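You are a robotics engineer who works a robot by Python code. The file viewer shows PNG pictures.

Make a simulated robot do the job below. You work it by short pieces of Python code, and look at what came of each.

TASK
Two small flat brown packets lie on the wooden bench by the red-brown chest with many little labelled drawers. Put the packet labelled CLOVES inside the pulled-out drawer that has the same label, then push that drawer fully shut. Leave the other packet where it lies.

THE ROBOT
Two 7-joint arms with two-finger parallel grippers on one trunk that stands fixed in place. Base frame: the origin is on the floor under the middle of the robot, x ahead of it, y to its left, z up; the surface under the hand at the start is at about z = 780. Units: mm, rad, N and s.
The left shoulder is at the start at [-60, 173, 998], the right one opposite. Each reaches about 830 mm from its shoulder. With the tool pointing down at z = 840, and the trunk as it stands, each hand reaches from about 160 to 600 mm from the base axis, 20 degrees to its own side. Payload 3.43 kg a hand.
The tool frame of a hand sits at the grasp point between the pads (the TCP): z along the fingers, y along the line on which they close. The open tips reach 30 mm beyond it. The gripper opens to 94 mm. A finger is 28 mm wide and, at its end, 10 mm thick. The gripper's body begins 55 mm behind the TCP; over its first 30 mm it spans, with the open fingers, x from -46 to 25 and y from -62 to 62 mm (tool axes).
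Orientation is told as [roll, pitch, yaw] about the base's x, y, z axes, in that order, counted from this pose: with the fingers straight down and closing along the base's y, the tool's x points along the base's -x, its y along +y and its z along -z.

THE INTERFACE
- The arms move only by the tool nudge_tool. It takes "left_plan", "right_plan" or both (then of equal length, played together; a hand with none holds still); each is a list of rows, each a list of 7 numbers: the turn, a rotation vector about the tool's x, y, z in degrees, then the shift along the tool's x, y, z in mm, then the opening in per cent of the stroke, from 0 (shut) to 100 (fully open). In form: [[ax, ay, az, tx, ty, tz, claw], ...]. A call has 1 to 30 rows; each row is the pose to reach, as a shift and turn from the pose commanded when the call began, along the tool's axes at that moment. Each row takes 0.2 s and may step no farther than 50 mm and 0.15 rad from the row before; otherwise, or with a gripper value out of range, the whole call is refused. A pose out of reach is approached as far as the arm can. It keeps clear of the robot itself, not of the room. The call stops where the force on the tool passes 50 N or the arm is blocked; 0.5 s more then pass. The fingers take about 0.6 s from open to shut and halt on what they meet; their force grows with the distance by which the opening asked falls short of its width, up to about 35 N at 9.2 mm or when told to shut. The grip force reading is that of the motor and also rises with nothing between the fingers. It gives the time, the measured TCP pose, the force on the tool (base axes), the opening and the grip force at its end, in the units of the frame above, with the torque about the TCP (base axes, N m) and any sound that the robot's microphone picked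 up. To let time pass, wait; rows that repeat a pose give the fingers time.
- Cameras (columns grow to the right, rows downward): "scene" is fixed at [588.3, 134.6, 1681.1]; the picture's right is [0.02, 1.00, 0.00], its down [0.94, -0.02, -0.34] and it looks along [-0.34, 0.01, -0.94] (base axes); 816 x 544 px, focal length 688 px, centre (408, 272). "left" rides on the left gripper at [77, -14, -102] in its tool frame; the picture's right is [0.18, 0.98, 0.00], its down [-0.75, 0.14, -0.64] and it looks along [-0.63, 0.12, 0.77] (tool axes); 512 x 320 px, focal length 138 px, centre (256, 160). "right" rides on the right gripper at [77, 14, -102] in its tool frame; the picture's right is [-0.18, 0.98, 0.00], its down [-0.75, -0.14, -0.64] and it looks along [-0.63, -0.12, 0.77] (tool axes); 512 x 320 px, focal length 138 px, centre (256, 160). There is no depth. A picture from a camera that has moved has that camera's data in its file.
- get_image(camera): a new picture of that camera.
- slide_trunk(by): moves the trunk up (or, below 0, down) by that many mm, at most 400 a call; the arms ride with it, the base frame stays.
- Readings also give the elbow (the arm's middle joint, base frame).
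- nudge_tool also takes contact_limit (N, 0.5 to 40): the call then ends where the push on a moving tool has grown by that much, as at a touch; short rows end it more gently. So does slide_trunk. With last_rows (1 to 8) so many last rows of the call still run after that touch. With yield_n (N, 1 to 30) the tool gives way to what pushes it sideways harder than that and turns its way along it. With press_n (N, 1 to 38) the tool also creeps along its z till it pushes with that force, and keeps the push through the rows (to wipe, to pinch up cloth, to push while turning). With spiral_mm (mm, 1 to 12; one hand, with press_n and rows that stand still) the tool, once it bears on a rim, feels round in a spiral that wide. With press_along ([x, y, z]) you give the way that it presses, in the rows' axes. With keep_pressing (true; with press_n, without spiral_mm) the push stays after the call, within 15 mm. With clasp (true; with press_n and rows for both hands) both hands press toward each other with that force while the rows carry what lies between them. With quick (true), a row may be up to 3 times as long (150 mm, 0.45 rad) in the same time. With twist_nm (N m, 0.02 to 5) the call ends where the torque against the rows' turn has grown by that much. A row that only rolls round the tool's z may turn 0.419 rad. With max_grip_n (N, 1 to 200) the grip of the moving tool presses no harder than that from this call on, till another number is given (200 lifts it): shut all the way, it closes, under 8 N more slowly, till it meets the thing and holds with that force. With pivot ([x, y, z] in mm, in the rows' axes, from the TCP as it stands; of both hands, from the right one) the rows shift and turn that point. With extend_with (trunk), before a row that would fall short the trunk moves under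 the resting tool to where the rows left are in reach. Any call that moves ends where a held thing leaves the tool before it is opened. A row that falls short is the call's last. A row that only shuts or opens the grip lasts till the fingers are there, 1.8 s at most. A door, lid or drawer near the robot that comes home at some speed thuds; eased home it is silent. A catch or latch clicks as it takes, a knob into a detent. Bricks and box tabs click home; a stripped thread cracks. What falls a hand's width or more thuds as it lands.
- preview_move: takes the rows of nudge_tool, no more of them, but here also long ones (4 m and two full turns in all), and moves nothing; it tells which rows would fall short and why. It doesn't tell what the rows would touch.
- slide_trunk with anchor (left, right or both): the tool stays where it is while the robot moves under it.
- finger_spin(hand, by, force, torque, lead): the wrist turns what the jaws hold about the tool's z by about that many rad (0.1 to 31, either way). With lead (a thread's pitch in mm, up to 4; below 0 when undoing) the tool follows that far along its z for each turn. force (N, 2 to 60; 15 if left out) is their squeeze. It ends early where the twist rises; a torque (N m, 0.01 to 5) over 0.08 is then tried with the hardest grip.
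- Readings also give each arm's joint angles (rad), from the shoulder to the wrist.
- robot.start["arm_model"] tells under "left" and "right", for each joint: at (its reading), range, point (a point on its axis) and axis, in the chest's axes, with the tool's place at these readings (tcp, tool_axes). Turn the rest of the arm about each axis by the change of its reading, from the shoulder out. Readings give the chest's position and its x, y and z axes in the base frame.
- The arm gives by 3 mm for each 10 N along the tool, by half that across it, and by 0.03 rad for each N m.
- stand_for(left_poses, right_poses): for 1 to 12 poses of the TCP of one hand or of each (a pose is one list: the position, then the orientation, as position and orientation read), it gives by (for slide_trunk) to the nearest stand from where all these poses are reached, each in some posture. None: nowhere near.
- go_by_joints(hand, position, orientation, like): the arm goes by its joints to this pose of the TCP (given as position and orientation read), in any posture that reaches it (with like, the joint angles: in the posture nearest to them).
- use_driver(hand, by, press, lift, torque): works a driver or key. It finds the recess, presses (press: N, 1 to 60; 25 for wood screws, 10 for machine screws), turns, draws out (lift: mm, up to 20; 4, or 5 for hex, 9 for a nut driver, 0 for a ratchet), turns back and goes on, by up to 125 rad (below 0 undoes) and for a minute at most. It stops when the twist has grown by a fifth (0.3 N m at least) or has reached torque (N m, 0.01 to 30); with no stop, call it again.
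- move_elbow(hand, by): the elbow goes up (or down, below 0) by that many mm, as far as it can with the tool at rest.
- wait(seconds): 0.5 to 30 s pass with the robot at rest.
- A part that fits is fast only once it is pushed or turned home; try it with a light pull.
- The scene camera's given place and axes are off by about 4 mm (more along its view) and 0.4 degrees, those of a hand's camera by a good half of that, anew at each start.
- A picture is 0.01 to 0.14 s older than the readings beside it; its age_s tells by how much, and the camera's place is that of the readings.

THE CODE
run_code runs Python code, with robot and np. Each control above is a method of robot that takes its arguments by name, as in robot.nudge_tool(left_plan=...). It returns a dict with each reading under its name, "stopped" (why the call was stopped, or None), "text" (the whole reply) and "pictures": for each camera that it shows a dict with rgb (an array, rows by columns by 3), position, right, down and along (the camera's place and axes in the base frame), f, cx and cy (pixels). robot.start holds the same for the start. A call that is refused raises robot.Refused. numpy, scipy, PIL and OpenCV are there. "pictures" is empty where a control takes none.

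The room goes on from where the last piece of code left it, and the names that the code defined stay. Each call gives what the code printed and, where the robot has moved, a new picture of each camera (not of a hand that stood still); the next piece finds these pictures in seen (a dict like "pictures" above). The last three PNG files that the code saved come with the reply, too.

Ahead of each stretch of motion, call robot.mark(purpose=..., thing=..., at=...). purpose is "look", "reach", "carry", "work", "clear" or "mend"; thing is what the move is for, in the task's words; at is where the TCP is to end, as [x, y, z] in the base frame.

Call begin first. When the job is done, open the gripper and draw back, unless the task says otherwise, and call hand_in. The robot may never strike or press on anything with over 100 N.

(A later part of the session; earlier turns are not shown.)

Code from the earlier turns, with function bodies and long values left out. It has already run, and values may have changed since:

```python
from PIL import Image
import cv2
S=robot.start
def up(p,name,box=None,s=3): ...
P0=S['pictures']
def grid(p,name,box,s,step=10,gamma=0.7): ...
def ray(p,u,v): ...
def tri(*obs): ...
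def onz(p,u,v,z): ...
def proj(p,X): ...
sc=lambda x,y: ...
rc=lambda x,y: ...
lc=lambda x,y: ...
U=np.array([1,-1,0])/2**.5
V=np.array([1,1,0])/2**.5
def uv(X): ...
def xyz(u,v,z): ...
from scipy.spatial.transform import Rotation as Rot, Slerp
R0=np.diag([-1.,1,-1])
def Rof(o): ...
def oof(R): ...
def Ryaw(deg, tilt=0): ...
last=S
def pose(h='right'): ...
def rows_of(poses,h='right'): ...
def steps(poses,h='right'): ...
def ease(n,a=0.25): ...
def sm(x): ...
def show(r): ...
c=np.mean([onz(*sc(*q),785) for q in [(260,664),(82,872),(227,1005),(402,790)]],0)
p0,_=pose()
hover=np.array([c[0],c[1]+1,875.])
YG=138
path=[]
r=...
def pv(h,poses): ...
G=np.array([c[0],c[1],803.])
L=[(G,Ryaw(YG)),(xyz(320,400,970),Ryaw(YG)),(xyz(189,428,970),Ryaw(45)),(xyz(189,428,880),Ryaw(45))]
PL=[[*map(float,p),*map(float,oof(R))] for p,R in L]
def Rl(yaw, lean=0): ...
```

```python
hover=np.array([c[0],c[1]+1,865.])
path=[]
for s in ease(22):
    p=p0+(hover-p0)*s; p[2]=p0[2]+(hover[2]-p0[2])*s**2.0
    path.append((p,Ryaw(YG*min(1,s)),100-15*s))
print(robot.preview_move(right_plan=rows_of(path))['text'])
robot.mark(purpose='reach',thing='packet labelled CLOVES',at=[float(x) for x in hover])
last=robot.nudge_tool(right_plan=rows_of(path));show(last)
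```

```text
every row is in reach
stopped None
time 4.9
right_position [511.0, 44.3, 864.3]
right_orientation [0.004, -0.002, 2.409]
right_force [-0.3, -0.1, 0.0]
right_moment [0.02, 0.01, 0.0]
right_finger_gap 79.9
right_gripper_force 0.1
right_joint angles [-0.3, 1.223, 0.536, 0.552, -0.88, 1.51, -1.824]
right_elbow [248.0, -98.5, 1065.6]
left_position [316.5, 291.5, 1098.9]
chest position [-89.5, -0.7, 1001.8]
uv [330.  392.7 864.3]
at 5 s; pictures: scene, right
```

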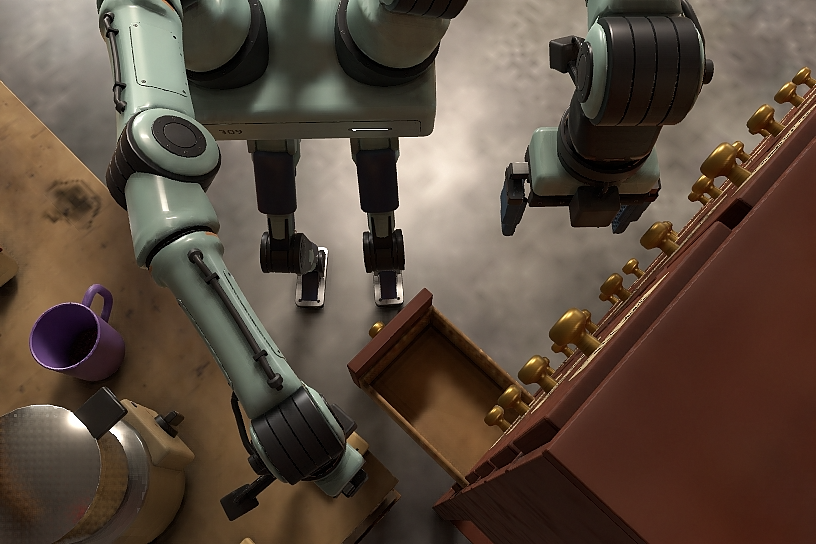

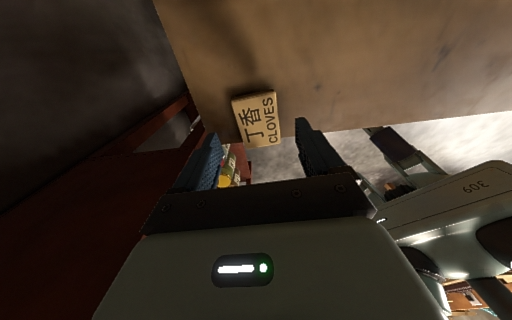

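```python
P1=dict(seen)
grid(P1['right'],'a.png',(190,70,340,180),9,gamma=0.6)
grid(P0['right'],'b.png',(265,105,320,160),18,5,gamma=0.8)
grid(P0['scene'],'c.png',(290,410,410,510),10,5,gamma=0.7)
```

```text
at 5 s; pictures: a.png, b.png, c.png
```

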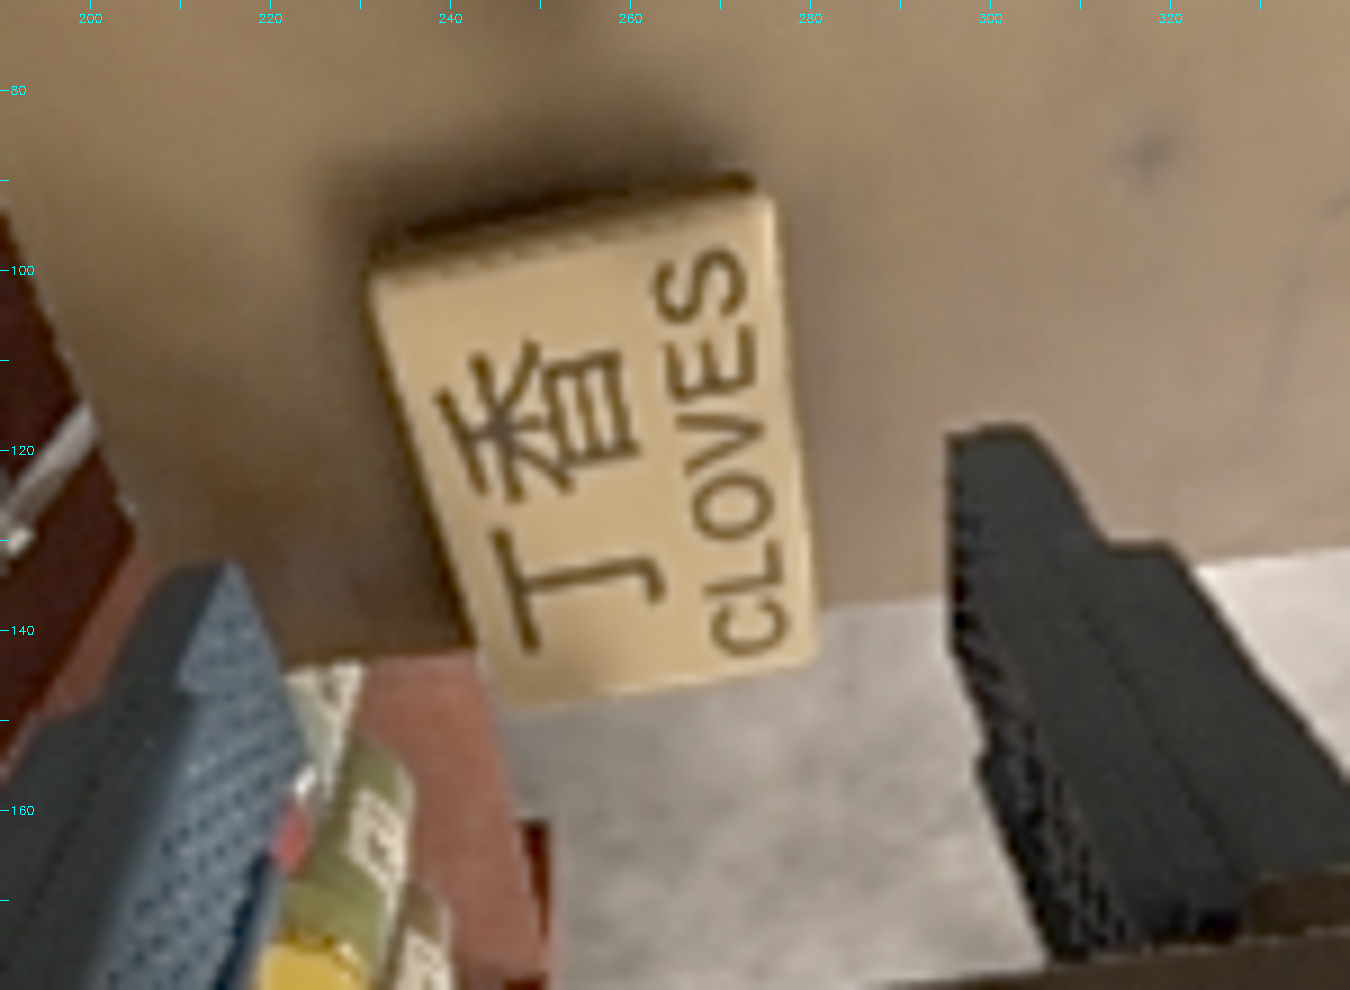

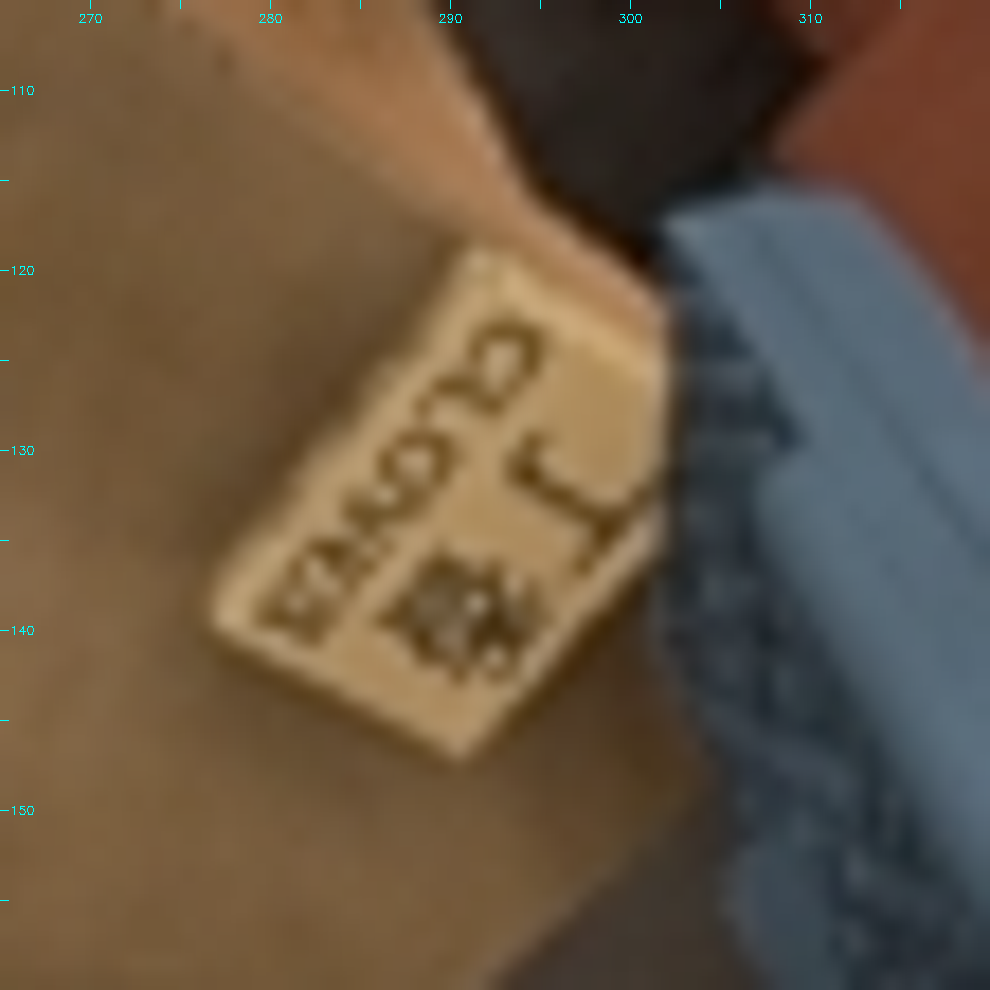

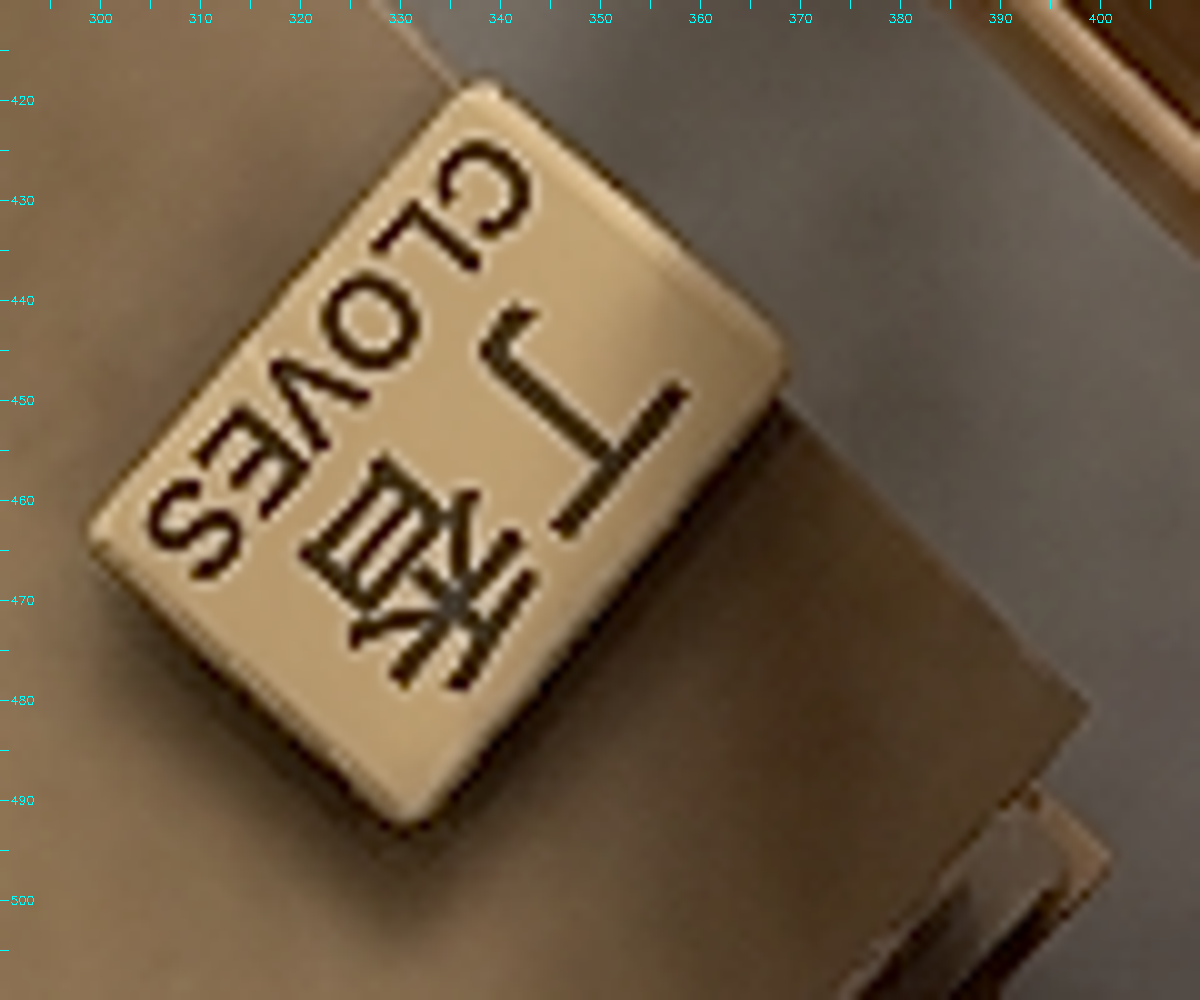

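```python
a1=lambda x,y:(P1['right'],190+x/9,70+y/9)
b0=lambda x,y:(P0['right'],265+x/18,105+y/18)
c0=lambda x,y:(P0['scene'],290+x/10,410+y/10)
F={'O':(a1(734,512),b0(418,462),c0(370,320)),'T':(a1(517,588),b0(618,528),c0(615,465)),'hook':(a1(654,567),b0(515,468),c0(487,350)),
'cornerS':(a1(775,192),b0(208,622),c0(83,535)),'corner2':(a1(365,280),b0(460,765),c0(405,835)),
'spot':(a1(1150,155),(P0['right'],260+23/7,40+608/7),(P0['scene'],1099/4,270+645/4))}
for k,(a,b,s_) in F.items(): print(k,'hand-hand',tri(a,b),'all',tri(a,b,s_),'h1-scene',tri(a,s_))
print('bench corner',tri(a1(190,670),c0(1090,708)))
for z in (785,790,795):
    C=np.array([onz(*a1(*q),z) for q in [(775,192),(365,280),(497,712),(824,660)]]);print(z,C,C.mean(0),np.linalg.norm(C-np.roll(C,1,0),axis=1))
    d=(C[0]-C[3]+C[1]-C[2]);print(np.degrees(np.arctan2(d[1],d[0])))
p,R=pose()
for sy in (-1,1):
  for sx in (-1,1): print(sy,sx,(proj(P1['right'],p+R@[sx*10,sy*40,30])-[190,70])*9)
```

```text
O hand-hand (array([488.3,  38.1, 793.8]), [0.1, 0.1]) all (array([491.4,  37. , 793.5]), [3.1, 2.9, 5.5]) h1-scene (array([495.9,  34.9, 807.5]), [2.4, 2.4])
T hand-hand (array([506.8,  69.8, 792.9]), [0.4, 0.4]) all (array([509.8,  68.2, 792.8]), [3.0, 3.2, 5.6]) h1-scene (array([512.7,  65.3, 802.9]), [3.1, 3.1])
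hook hand-hand (array([492.1,  53.1, 793.9]), [0.4, 0.4]) all (array([495.3,  51.8, 793.7]), [3.1, 3.2, 5.7]) h1-scene (array([499.1,  49.2, 805.6]), [2.9, 2.9])
cornerS hand-hand (array([513.4,   2.1, 791.3]), [0.7, 0.7]) all (array([516.6,   1.1, 789.7]), [3.5, 2.6, 5.4]) h1-scene (array([5.209e+02, 6.000e-01, 8.119e+02]), [2.7, 2.7])
corner2 hand-hand (array([550.5,  43.6, 791.8]), [0.1, 0.1]) all (array([553.6,  42.6, 790.2]), [3.5, 2.2, 5.4]) h1-scene (array([554.7,  40.7, 800. ]), [3.9, 3.9])
spot hand-hand (array([471.6, -31.7, 777.5]), [0.7, 0.7]) all (array([474.6, -32.7, 776.5]), [3.2, 2.9, 5.4]) h1-scene (array([482.5, -30.3, 801.3]), [0.2, 0.2])
bench corner (array([542.6, 124.2, 781.5]), [2.2, 2.2])
785 [[511.8   2.  785. ]
 [550.1  45.8 785. ]
 [492.7  96.3 785. ]
 [453.4  52.4 785. ]] [502.     49.125 785.   ] [77.14091003 58.18358875 76.45266509 58.92113373]
-41.066610307652475
790 [[513.    1.5 790. ]
 [550.3  44.1 790. ]
 [494.5  93.2 790. ]
 [456.3  50.5 790. ]] [503.525  47.325 790.   ] [74.93924206 56.62199219 74.32664394 57.29336785]
-41.08842818747134
795 [[514.3   1.  795. ]
 [550.6  42.3 795. ]
 [496.3  90.  795. ]
 [459.2  48.6 795. ]] [505.1    45.475 795.   ] [72.81325429 54.98527075 72.27572206 55.59109641]
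-41.05961683738702
-1 -1 [308.61061828 711.33350855]
-1 1 [254.57635965 579.34568141]
1 -1 [923.31020591 614.94320711]
1 1 [920.56718931 465.51119464]
at 5 s; pictures: none, as the robot has not moved
```

```python
YG=138.9
G=np.array([504.8,45.8,811.5])
p0,_=pose()
path=[]
for s in ease(7,0.35):
    p=p0+(G-p0)*s; p[:2]=p0[:2]+(G-p0)[:2]*min(1,s*1.7)
    path.append((p,Ryaw(138+0.9*min(1,s*1.7)),85-7*s))
path.append((G,Ryaw(YG),40))
print(steps(path))
robot.mark(purpose='reach',thing='packet labelled CLOVES',at=[float(x) for x in G])
last=robot.nudge_tool(right_plan=rows_of(path),max_grip_n=15);show(last);print(last['text'])
```

```text
[(2.4, 0.005), (7.1, 0.004), (11.6, 0.006), (11.6, 0.005), (11.4, 0.0), (7.0, 0.0), (2.3, 0.0), (0.0, 0.0)]
stopped None
time 8.2
right_position [504.8, 45.7, 813.2]
right_orientation [-0.002, 0.006, 2.426]
right_force [0.3, -0.2, 0.6]
right_moment [-0.03, -0.01, 0.02]
right_finger_gap 53.7
right_gripper_force 12.1
right_joint angles [-0.241, 1.229, 0.513, 0.728, -0.892, 1.354, -1.761]
right_elbow [251.0, -114.3, 1060.0]
left_position [316.5, 291.5, 1098.9]
chest position [-89.5, -0.7, 1001.8]
uv [324.6 389.3 813.2]
time: 8.2
left_position: [316.5, 291.5, 1098.9]
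left_orientation: [0.0, 0.001, 0.004]
left_force: [0.8, 0.1, 0.9]
left_moment: [-0.01, -0.04, 0.02]
left_finger_gap: 94.3
left_gripper_force: 0.0
left_joint angles: [0.047, -0.01, 0.084, 1.52, -0.353, 1.492, 0.016]
left_elbow: [19.6, 280.5, 1290.9]
right_position: [504.8, 45.7, 813.2]
right_orientation: [-0.002, 0.006, 2.426]
right_force: [0.3, -0.2, 0.6]
right_moment: [-0.03, -0.01, 0.02]
right_finger_gap: 53.7
right_gripper_force: 12.1
right_joint angles: [-0.241, 1.229, 0.513, 0.728, -0.892, 1.354, -1.761]
right_elbow: [251.0, -114.3, 1060.0]
right joints allow a turn about the tool's z of: [5.061, -1.222]
trunk travel left (down, up): [-275.0, 60.0]
chest position: [-89.5, -0.7, 1001.8]
chest axes: [[0.9891, 0.0, -0.1472], [0.0, 1.0, 0.0], [0.1472, 0.0, 0.9891]]
at 8 s; pictures: scene, right
```

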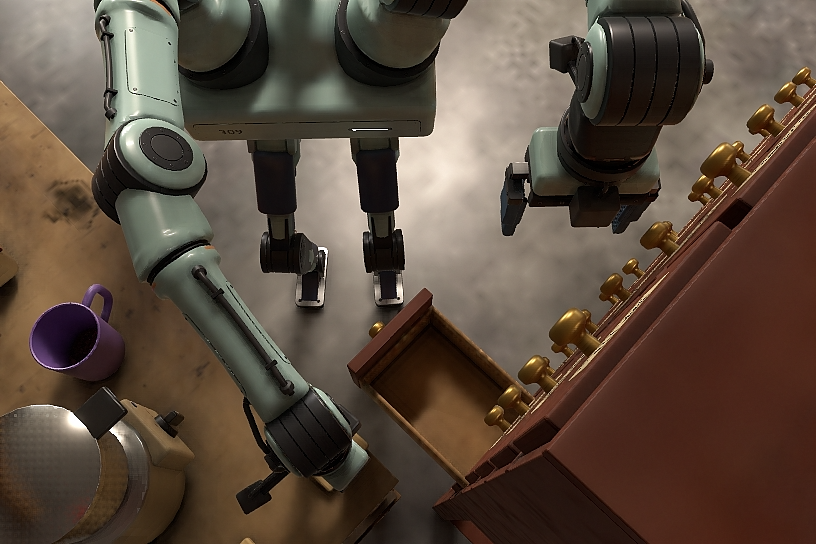

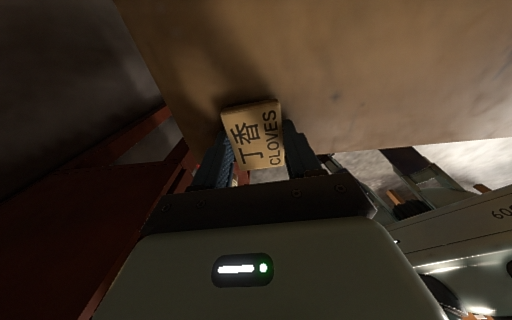

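```python
P2=dict(seen)
from scipy.optimize import least_squares
obs={k:list(v) for k,v in F.items()}
obs['fto_l']=[sc(653,80),rc(1012,151),lc(450,222)]
obs['fti_l']=[sc(688,113),rc(1040,203),lc(480,252)]
obs['fto_r']=[sc(302,430),lc(198,449)]
obs['fti_r']=[sc(340,465),lc(235,477)]
obs['fbo_l']=[rc(705,122),lc(556,132)]
obs['knob']=[sc(436,270),rc(497,318),lc(358,208)]
obs['knob2']=[sc(962,655),rc(1155,885)]
names=list(obs)
def camid(p):
    return 0 if p['f']>600 else (2 if p is P0['left'] else 1)
def corr(p,x):
    i=camid(p);t=x[6*i:6*i+3];w=x[6*i+3:6*i+6]
    B=np.array([p['right'],p['down'],p['along']]).T
    B2=B@Rot.from_rotvec(w).as_matrix()
    return dict(p,position=p['position']+B@t,right=B2[:,0],down=B2[:,1],along=B2[:,2])
def res(x):
    r=[]
    for j,n in enumerate(names):
        X=x[18+3*j:21+3*j]
        for p,u,v in obs[n]: r+=list((proj(corr(p,x),X)-[u,v])/(0.8 if p['f']>600 else 0.5))
    sg=np.array([3,3,5,.005,.005,.005]+[1.5,1.5,2,.003,.003,.003]*2)
    return np.r_[r,x[:18]/sg]
x0=np.r_[np.zeros(18),np.concatenate([tri(*obs[n])[0] for n in names])]
sol=least_squares(res,x0);xs=sol.x;print(sol.cost,xs[:18].round(4))
for j,n in enumerate(names): print(n,xs[18+3*j:21+3*j].round(1),uv(xs[18+3*j:21+3*j]))
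SC=corr(P0['scene'],xs);RC=corr(P0['right'],xs);LC=corr(P0['left'],xs)
sc2=lambda x,y:(SC,280+x/4.5,270+y/4.5)
for z in (905,915):
  print(z,'right wall outer',uv(onz(*sc2(362,527),z)),uv(onz(*sc2(835,972),z)),'inner',uv(onz(*sc2(400,530),z)),uv(onz(*sc2(848,958),z)))
  print(z,'left wall outer',uv(onz(*sc2(690,160),z)),uv(onz(*sc2(1145,577),z)))
grid(P0['scene'],'a.png',(340,280,460,400),10,5,gamma=0.55)
grid(P0['scene'],'b.png',(430,370,550,500),10,5,gamma=0.55)
grid(P2['right'],'c.png',(190,70,340,190),8,gamma=0.55)
```

```text
8.363508819120996 [ 1.5198e+00 -1.8255e+00  4.0912e+00  5.9000e-03  1.1000e-03 -2.0000e-04
 -1.8090e-01  6.5060e-01  5.9490e-01 -6.0000e-04 -3.0000e-04  1.7000e-03
 -7.1690e-01 -1.5280e+00 -2.3617e+00  1.6000e-03 -2.0000e-03  8.0000e-04]
O [488.6  38.1 796. ] [318.6 372.5 796. ]
T [507.   68.9 795.4] [309.7 407.2 795.4]
hook [492.5  52.7 796. ] [310.9 385.5 796. ]
cornerS [513.4   2.1 793. ] [361.5 364.5 793. ]
corner2 [550.1  43.2 794.5] [358.4 419.5 794.5]
spot [471.8 -31.3 779.2] [355.7 311.5 779.2]
fto_l [337.1 162.3 940. ] [123.6 353.2 940. ]
fti_l [345.6 169.8 940.9] [124.3 364.5 940.9]
fto_r [423.7  74.8 937.9] [246.7 352.5 937.9]
fti_r [432.2  83.7 938.2] [246.4 364.9 938.2]
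fbo_l [337.6 161.1 847.9] [124.8 352.7 847.9]
knob [366.4 104.6 873.7] [185.1 333.  873.7]
knob2 [487.3 224.8 986. ] [185.6 503.6 986. ]
905 right wall outer [250.5 373.3 905. ] [247.8 530.3 905. ] inner [244.5 380.7 905. ] [243.3 530.4 905. ]
905 left wall outer [123.5 367.2 905. ] [124.7 523.  905. ]
915 right wall outer [251.4 375.1 915. ] [248.8 530.  915. ] inner [245.4 382.3 915. ] [244.3 530.1 915. ]
915 left wall outer [125.9 369.  915. ] [127.1 523.  915. ]
at 8 s; pictures: a.png, b.png, c.png
```

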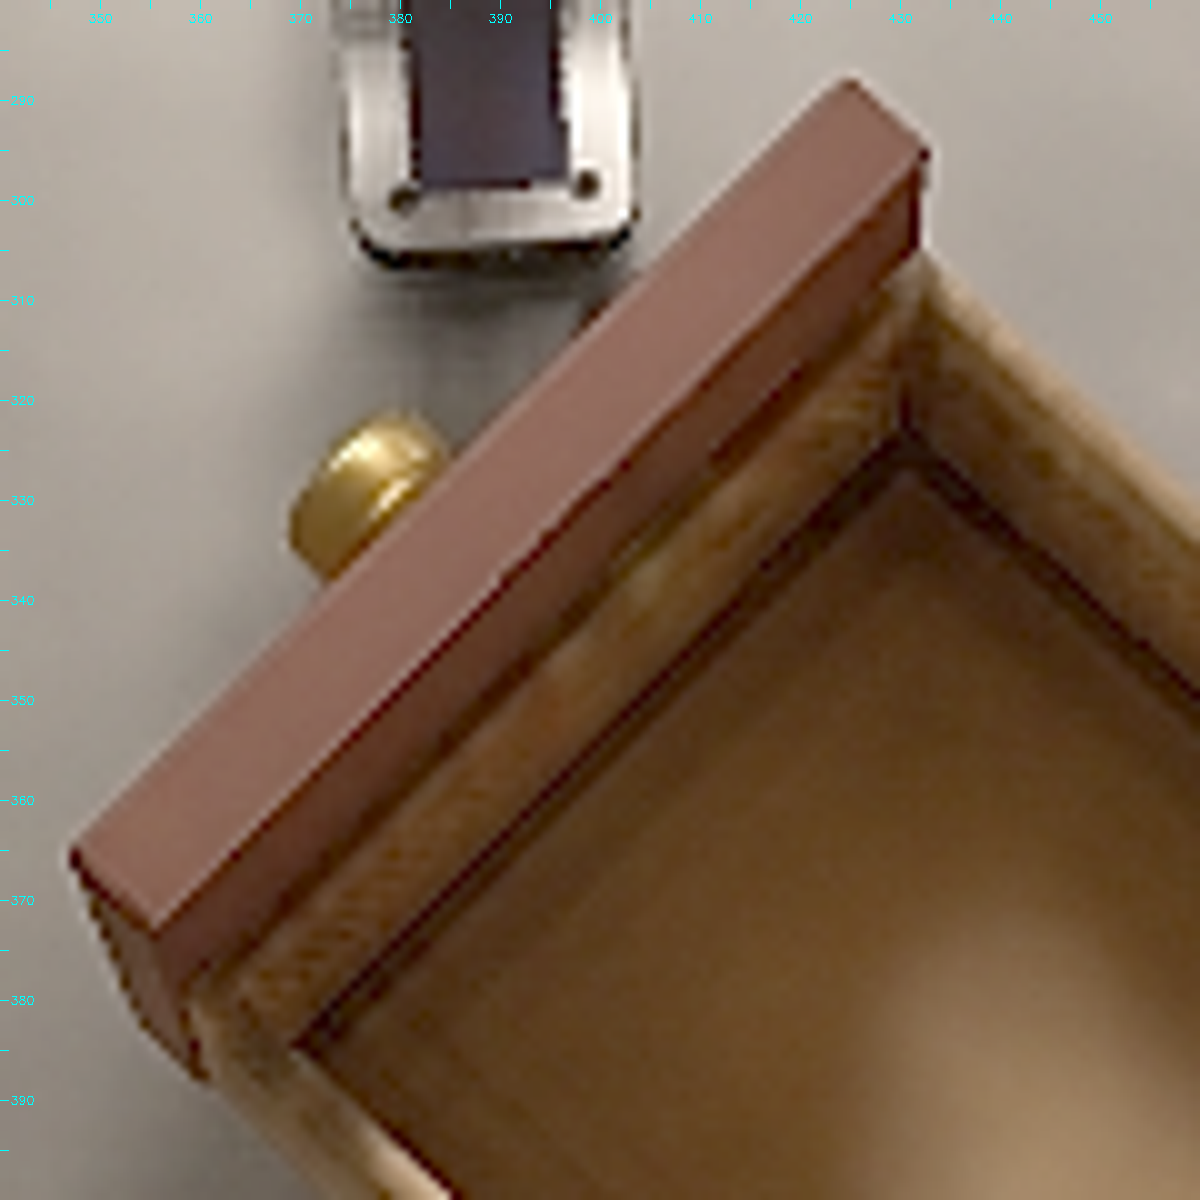

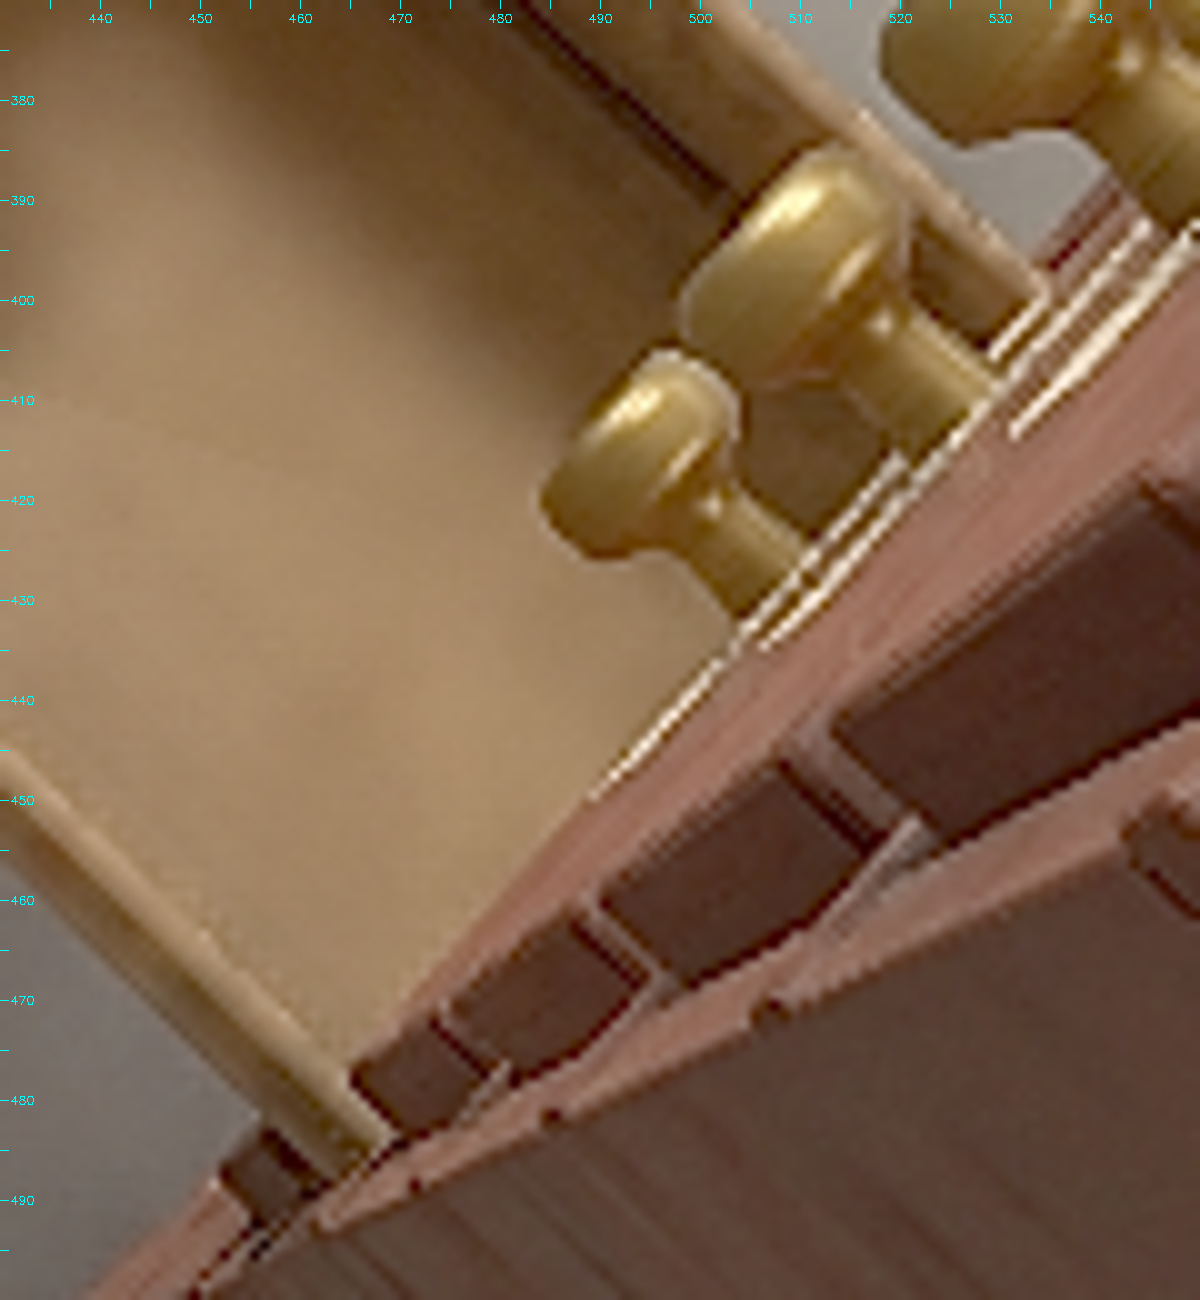

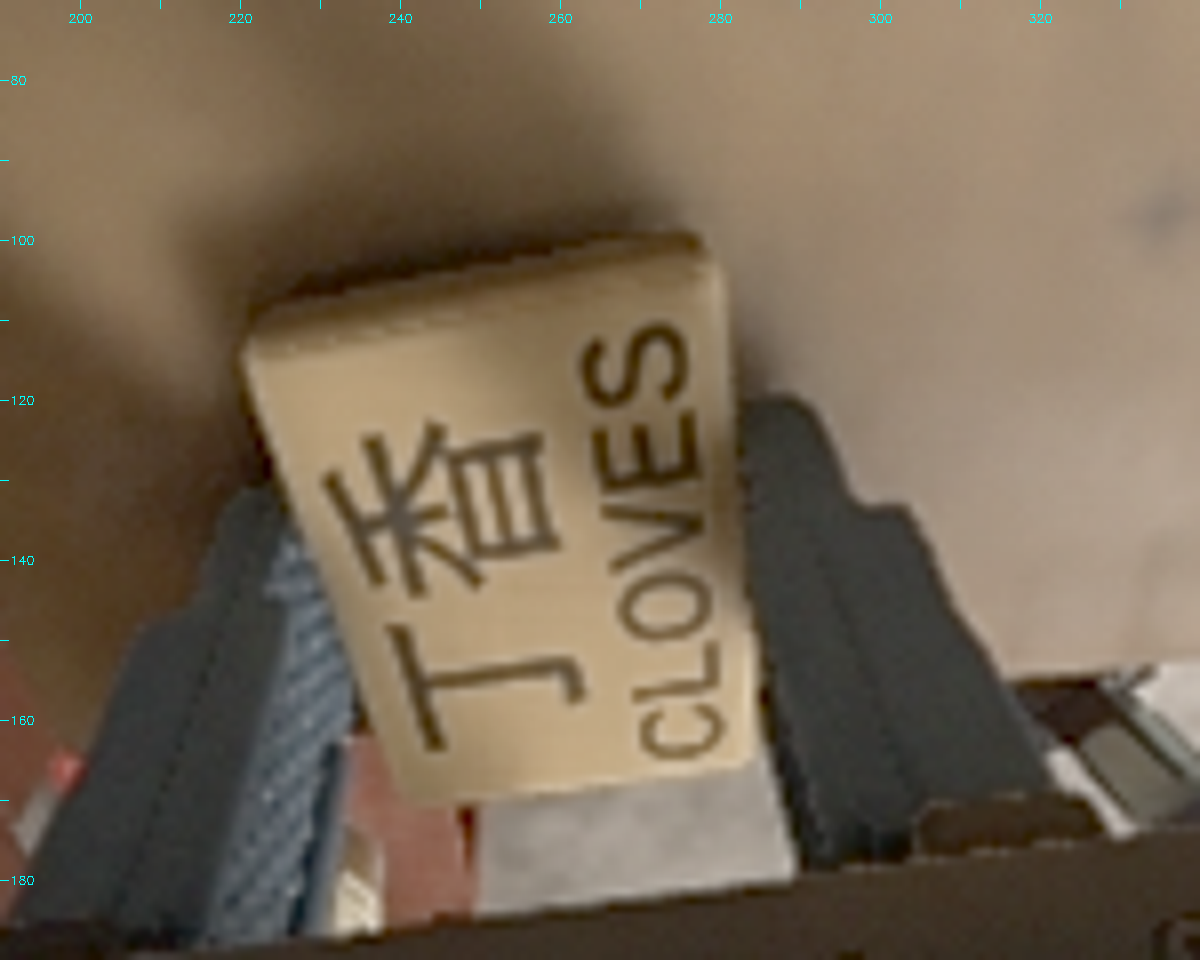

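```python
from scipy.interpolate import PchipInterpolator, CubicSpline
def boxpts(x,y,z,n=5):
    return np.array(np.meshgrid(np.linspace(*x,n),np.linspace(*y,n),np.linspace(*z,n))).reshape(3,-1).T
def handpts(gap,packet):
    g=gap/2
    L=[boxpts((-14,14),(g,g+15),(-55,30)),boxpts((-14,14),(-g-15,-g),(-55,30)),boxpts((-30,28),(-max(55,g+16),max(55,g+16)),(-120,-55)),boxpts((-48,0),(-22,22),(-110,-55)),boxpts((25,95),(-5,32),(-125,-85)),boxpts((-46,46),(-46,46),(-250,-120))]
    if packet: L.append(boxpts((-37,37),(-28,28),(19,35)))
    return np.vstack(L)
OB={'plate':((123,247),(352,365),(847,940)),'innerfront':((125,246),(365,372),(850,916)),'wallR':((239,246),(365,530),(850,916)),'wallL':((125,132),(365,530),(850,916)),'knob':((174,196),(326,352),(862,885)),
'chest':((-500,265),(520,900),(0,1400)),'knobs':((170,200),(496,520),(972,1400)),'lefthand':((-60,75),(370,490),(1065,1400))}
def clear(path,gap,packet,OB=OB):
    H=handpts(gap,packet);out={}
    for i,(p,R,g) in enumerate(path):
        X=p+H@R.T;Q=np.c_[X@U,X@V,X[:,2]]
        for k,b in OB.items():
            b=np.array(b,float);d=np.linalg.norm(np.maximum(0,np.maximum(b[:,0]-Q,Q-b[:,1])),axis=1).min()
            if k not in out or d<out[k][0]: out[k]=(round(float(d),1),i)
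    return out
def spl(W,n,a=0.2,grip=None):
    W=np.array(W,float)
    d=np.sqrt((np.diff(W[:,:3],axis=0)**2).sum(1)+(3.5*np.diff(W[:,3]))**2+(3.5*np.diff(W[:,4]))**2)
    t=np.r_[0,np.cumsum(d)];t/=t[-1]
    f=PchipInterpolator(t,W)
    return [(xyz(*w[:3]),Rl(w[3],w[4]),float(np.clip(w[5],0,100))) for w in f(ease(n,a))]
u0=uv(pose()[0])
W=[[*u0,YG,0,40],[u0[0],u0[1]+1,865,YG,1,40],[320,399,940,130,8,40],[290,413,985,108,13,40],[235,425,992,74,13,40],[185.4,428,968,45,8,40]]
path=spl(W,23)
print(steps(path));print(clear(path,54,True))
print(robot.preview_move(right_plan=rows_of(path))['text'])
```

```text
[(3.0, 0.007), (8.8, 0.001), (14.4, 0.004), (19.5, 0.009), (24.6, 0.024), (25.2, 0.061), (22.4, 0.077), (17.6, 0.077), (17.6, 0.1), (16.6, 0.116), (13.2, 0.117), (10.5, 0.112), (11.2, 0.117), (11.6, 0.12), (11.7, 0.12), (11.5, 0.118), (11.1, 0.115), (11.7, 0.115), (12.3, 0.113), (10.2, 0.088), (7.5, 0.063), (4.6, 0.038), (1.5, 0.013)]
{'plate': (22.0, 14), 'innerfront': (27.1, 22), 'wallR': (22.7, 19), 'wallL': (23.3, 22), 'knob': (61.8, 22), 'chest': (42.4, 16), 'knobs': (28.1, 22), 'lefthand': (55.4, 22)}
every row is in reach
at 8 s; pictures: scene
```

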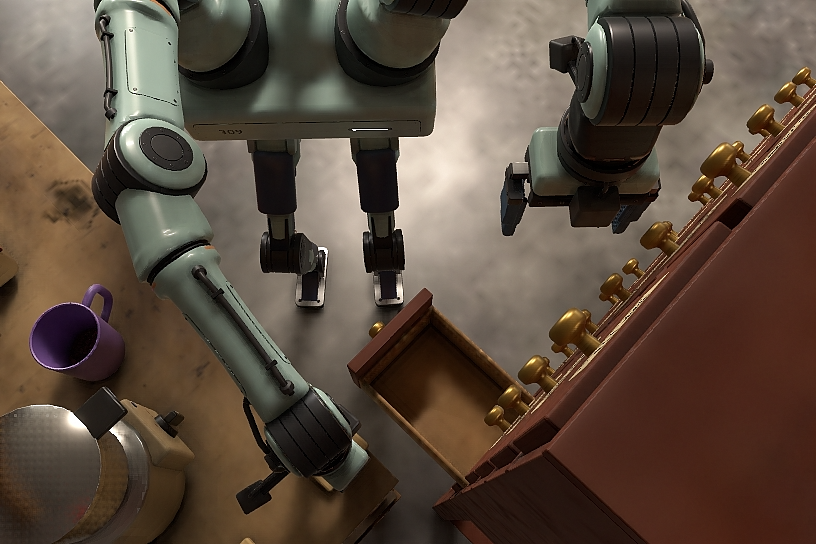

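```python
robot.mark(purpose='carry',thing='packet labelled CLOVES',at=[float(x) for x in path[-1][0]])
last=robot.nudge_tool(right_plan=rows_of(path));show(last)
```

```text
stopped None
time 13.2
right_position [433.8, 170.2, 966.4]
right_orientation [0.007, -0.143, 0.786]
right_force [-0.7, -0.5, -0.5]
right_moment [-0.02, 0.0, -0.02]
right_finger_gap 53.6
right_gripper_force 12.6
right_joint angles [-0.569, 1.019, 0.389, 0.796, -0.679, 1.4, 0.073]
right_elbow [202.3, -64.3, 1150.6]
left_position [316.5, 291.6, 1098.8]
chest position [-89.4, -0.6, 1002.1]
uv [186.4 427.1 966.4]
at 13 s; pictures: scene, right
```

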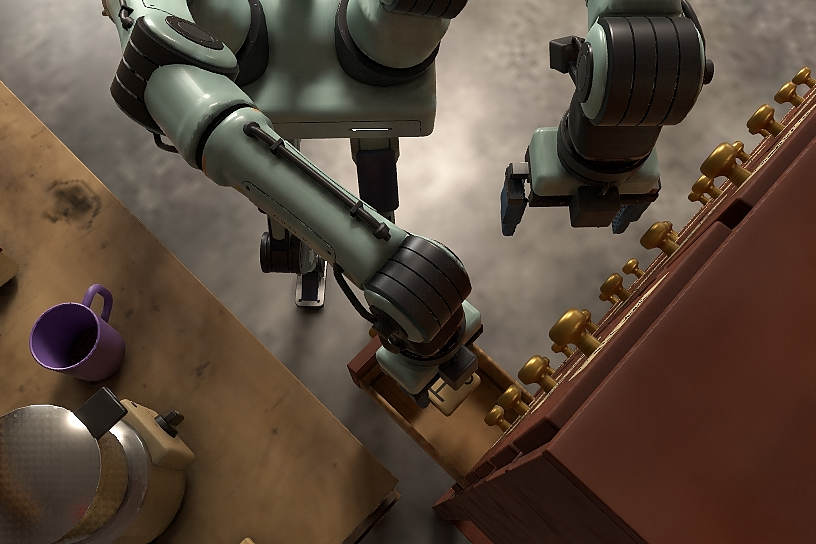

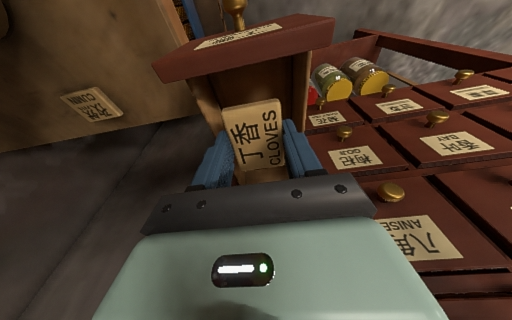

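```python
P3=dict(seen)
def overlay(p,name,box,s,lines,gamma=0.55):
    grid(p,name,box,s,gamma=gamma);im=np.array(Image.open(name))
    for L in lines:
        pts=[tuple(((proj(p,xyz(*q))-box[:2])*s).round().astype(int).tolist()) for q in L]
        for a,b in zip(pts,pts[1:]): cv2.line(im,a,b,(0,255,0),1)
    Image.fromarray(im).save(name)
lines=[[(124,353,939),(246.5,353,939),(246.5,365,939),(124,365,939),(124,353,939)],[(131.5,371,914),(131.5,520,914)],[(239.5,371,914),(239.5,520,914)],[(131.5,520,855),(131.5,371,855),(239.5,371,855),(239.5,520,855)]]
RC3=dict(P3['right'])
overlay(RC3,'a.png',(140,0,350,190),6,lines)
grid(RC3,'b.png',(140,0,350,190),6,gamma=0.5)
```

```text
at 13 s; pictures: a.png, b.png
```

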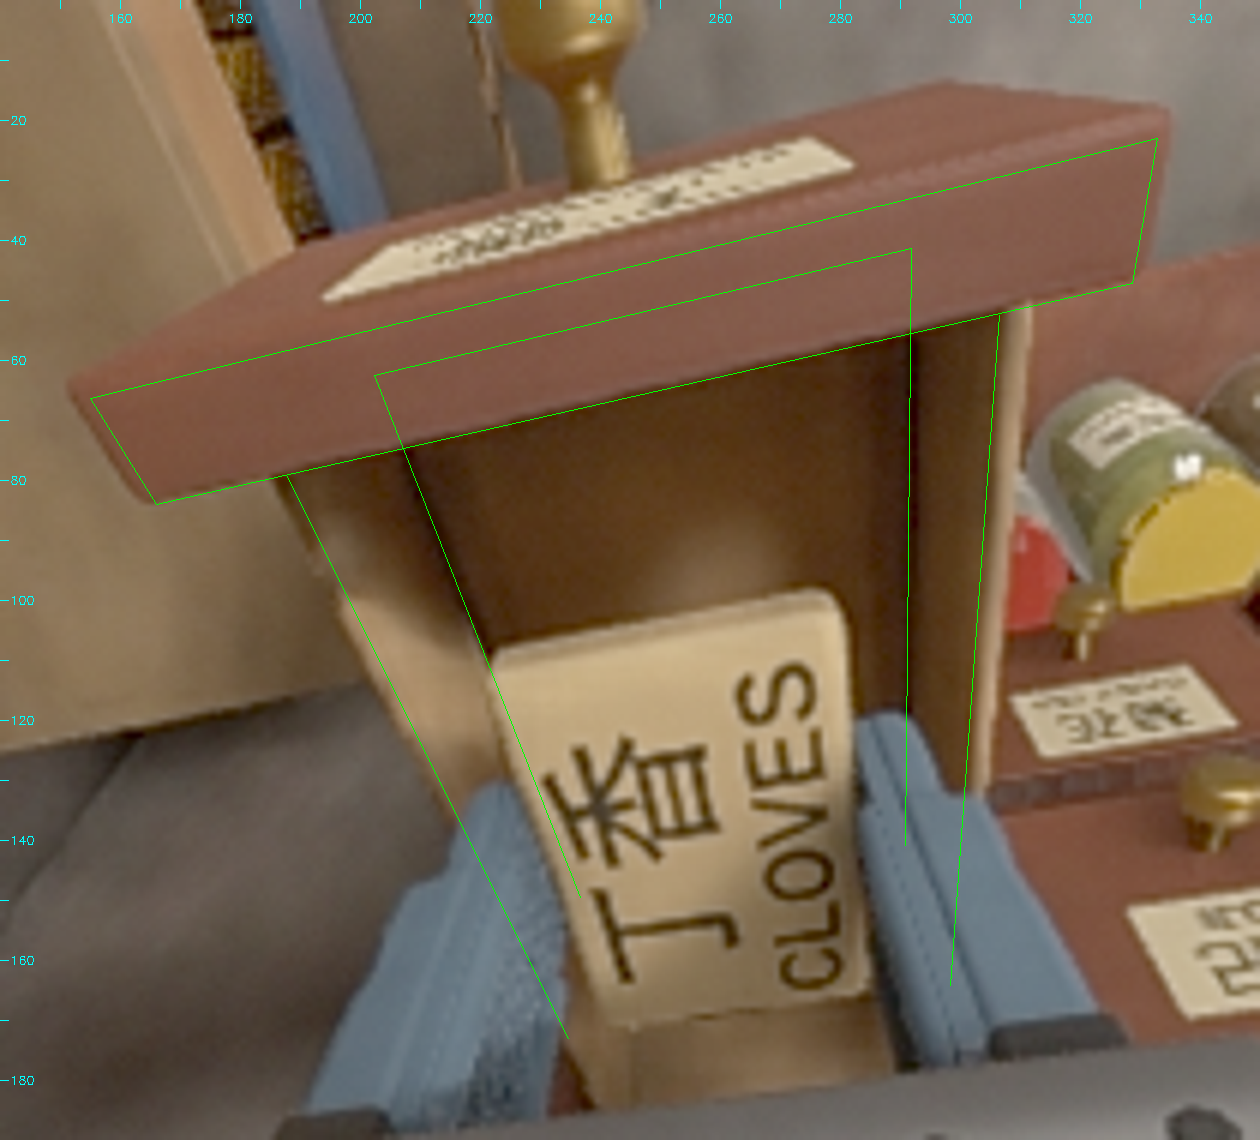

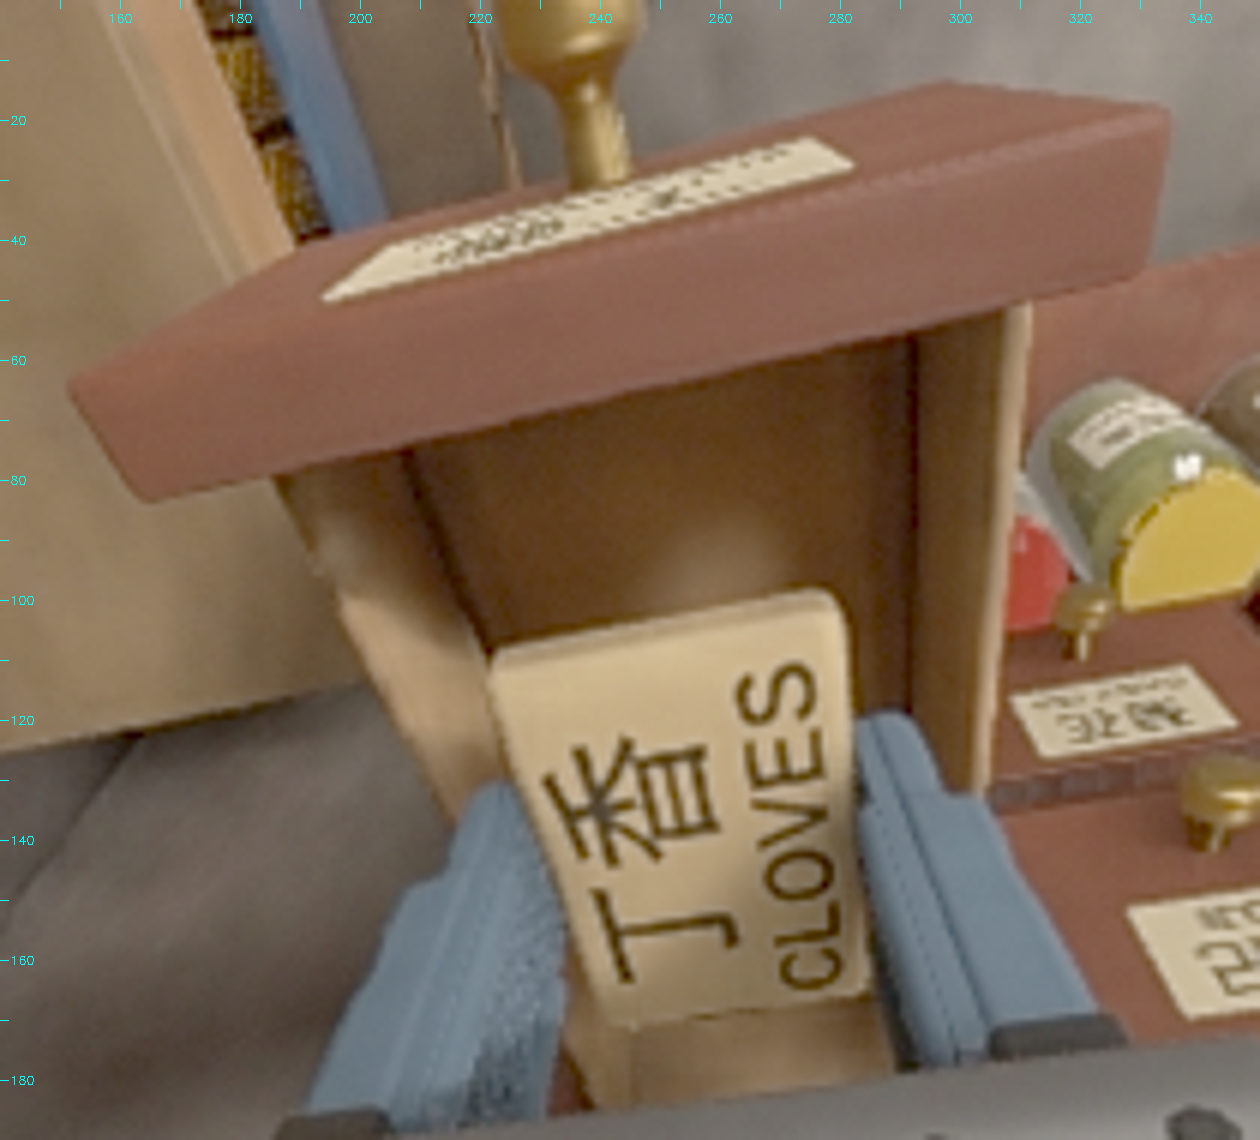

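```python
RC3=corr(P3['right'],xs)
def fitline(obs):
    # line along V at (u,z)
    A=[];b=[]
    for p,x,y in obs:
        o,d=ray(p,x,y);n=np.array([d[2],-(d@U)]);n/=np.linalg.norm(n);A.append(n);b.append(n@[o@U,o[2]])
    A=np.array(A);b=np.array(b);s=np.linalg.lstsq(A,b,rcond=None)[0];return s.round(1),(A@s-b).round(1)
r3=lambda x,y:(RC3,140+x/6,y/6)
r0=lambda x,y:(RC,260+x/7,40+y/7)
print('floor left',fitline([r3(916,345),r3(913,700),r0(872,372),r0(1070,622),(SC,431,324),(SC,502,389)]))
print('wall left inner top',fitline([r3(1008,320),r3(976,780),r0(955,283),r0(1190,618),(SC,445,321),(SC,522,392.5)]))
for z in (850,853,856): print(z,'right floor edge',uv(onz(*r3(410,460),z)),uv(onz(*r3(485,645),z)),'left',uv(onz(*r3(916,345),z)),uv(onz(*r3(913,700),z)))
```

```text
floor left (array([125.4, 832.3]), array([ 0.3, -0.2, -0.2,  0.2, -0.1,  0.1]))
wall left inner top (array([133.5, 925.2]), array([ 0.3, -0.6, -0.1,  0.3, -0.7,  0.8]))
850 right floor edge [240.7 388.9 850. ] [240.2 433.1 850. ] left [129.5 388.8 850. ] [129.  472.1 850. ]
853 right floor edge [239.7 388.2 853. ] [239.3 431.8 853. ] left [130.1 388.1 853. ] [129.7 470.2 853. ]
856 right floor edge [238.8 387.4 856. ] [238.3 430.3 856. ] left [130.7 387.4 856. ] [130.3 468.3 856. ]
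at 13 s; pictures: none, as the robot has not moved
```

```python
u0=uv(pose()[0])
zs=np.r_[np.linspace(u0[2],898,15)[1:],np.arange(895,876,-3)]
path=[]
for z in zs:
    s=min(1,(u0[2]-z)/(u0[2]-903))
    s2=min(1,s*2.5)
    path.append((xyz(u0[0]+(185-u0[0])*s2,u0[1]+(428-u0[1])*s2,z),Rl(45,8*(1-s)),40))
print(clear(path,54,True));t=robot.preview_move(right_plan=rows_of(path))['text'];print(t)
assert 'every row' in t
robot.mark(purpose='carry',thing='packet labelled CLOVES',at=[float(x) for x in xyz(185,428,886)])
last=robot.nudge_tool(right_plan=rows_of(path),contact_limit=3);show(last)
```

```text
{'plate': (22.1, 20), 'innerfront': (19.0, 20), 'wallR': (11.7, 3), 'wallL': (11.0, 20), 'knob': (39.0, 18), 'chest': (44.0, 12), 'knobs': (20.0, 12), 'lefthand': (55.1, 4)}
every row is in reach
stopped stopped in row 21 (right hand): the force on the tool changed by as much as was asked; the commanded pose now lies on the row's line, as far along as the tool got
time 18.1
right_position [433.2, 171.9, 884.2]
right_orientation [-0.002, 0.003, 0.782]
right_force [0.4, 1.0, 0.1]
right_moment [-0.01, 0.02, -0.02]
right_finger_gap 53.6
right_gripper_force 12.7
right_joint angles [-0.555, 1.22, 0.389, 0.66, -0.73, 1.466, 0.058]
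right_elbow [215.9, -34.1, 1092.0]
left_position [316.4, 291.4, 1098.8]
chest position [-89.5, -0.7, 1002.0]
uv [184.8 427.9 884.2]
at 18 s; pictures: scene, right
```

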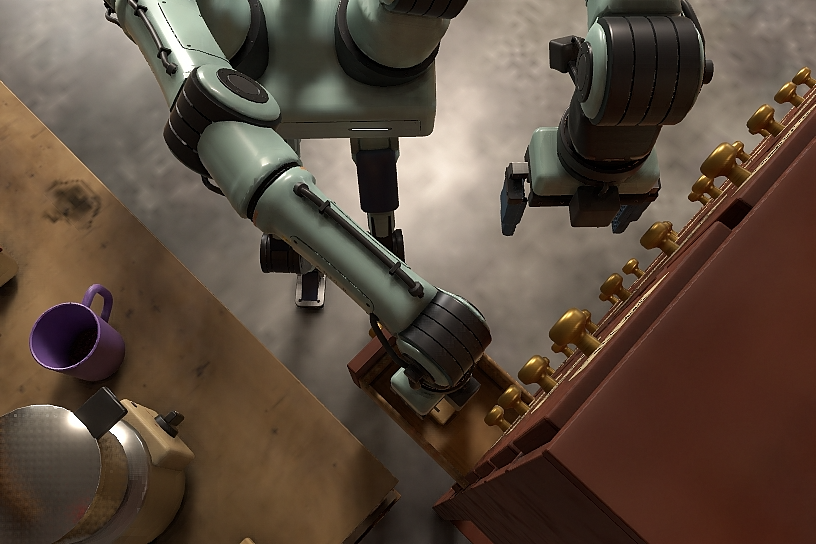

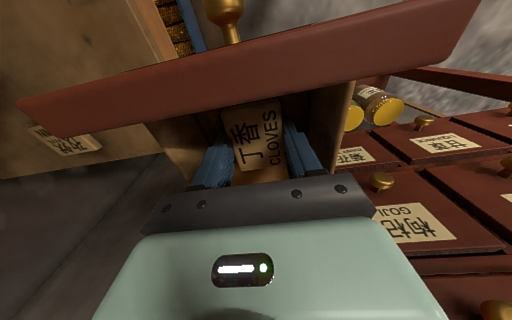

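```python
u0=uv(pose()[0])
pc,Rc=pose()
pathA=[(pc,Rc,68)]+spl([[*u0,45,0,68],[185,427,930,45,3,68],[185,418,985,45,13,68]],8,0.3)
pathB=spl([[185,418,985,45,13,68],[185,375,996,45,27,45],[185,322,978,45,46,15],[185,304,945,45,57,0],[185,305,924,45,60,0]],13,0.25)
print(steps(pathA+pathB));print(clear(pathA,64,False));print(clear(pathB,64,False))
push=[(xyz(185,v,924),Rl(45,60),0) for v in (350,400,450,490,500)]
print(clear(push[:4],0,False,{k:OB[k] for k in ('chest','knobs','lefthand')}))
print(robot.preview_move(right_plan=rows_of(pathA+pathB+push))['text'])
```

```text
[(0.0, 0.0), (4.3, 0.007), (12.6, 0.01), (19.3, 0.024), (18.1, 0.032), (17.4, 0.045), (16.7, 0.058), (10.0, 0.041), (3.3, 0.015), (2.7, 0.013), (7.9, 0.04), (12.5, 0.067), (15.4, 0.088), (15.2, 0.089), (16.2, 0.091), (16.0, 0.091), (14.3, 0.089), (15.1, 0.09), (17.9, 0.085), (14.2, 0.049), (10.1, 0.023), (3.6, 0.007)]
{'plate': (29.4, 0), 'innerfront': (36.4, 0), 'wallR': (7.0, 3), 'wallL': (5.7, 0), 'knob': (65.1, 0), 'chest': (43.7, 0), 'knobs': (19.8, 0), 'lefthand': (55.0, 8)}
{'plate': (14.0, 12), 'innerfront': (27.5, 12), 'wallR': (28.4, 12), 'wallL': (28.1, 12), 'knob': (24.2, 12), 'chest': (70.9, 0), 'knobs': (46.9, 0), 'lefthand': (55.0, 3)}
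{'chest': (0.0, 3), 'knobs': (29.6, 3), 'lefthand': (66.8, 3)}
every row is in reach
at 18 s; pictures: scene
```

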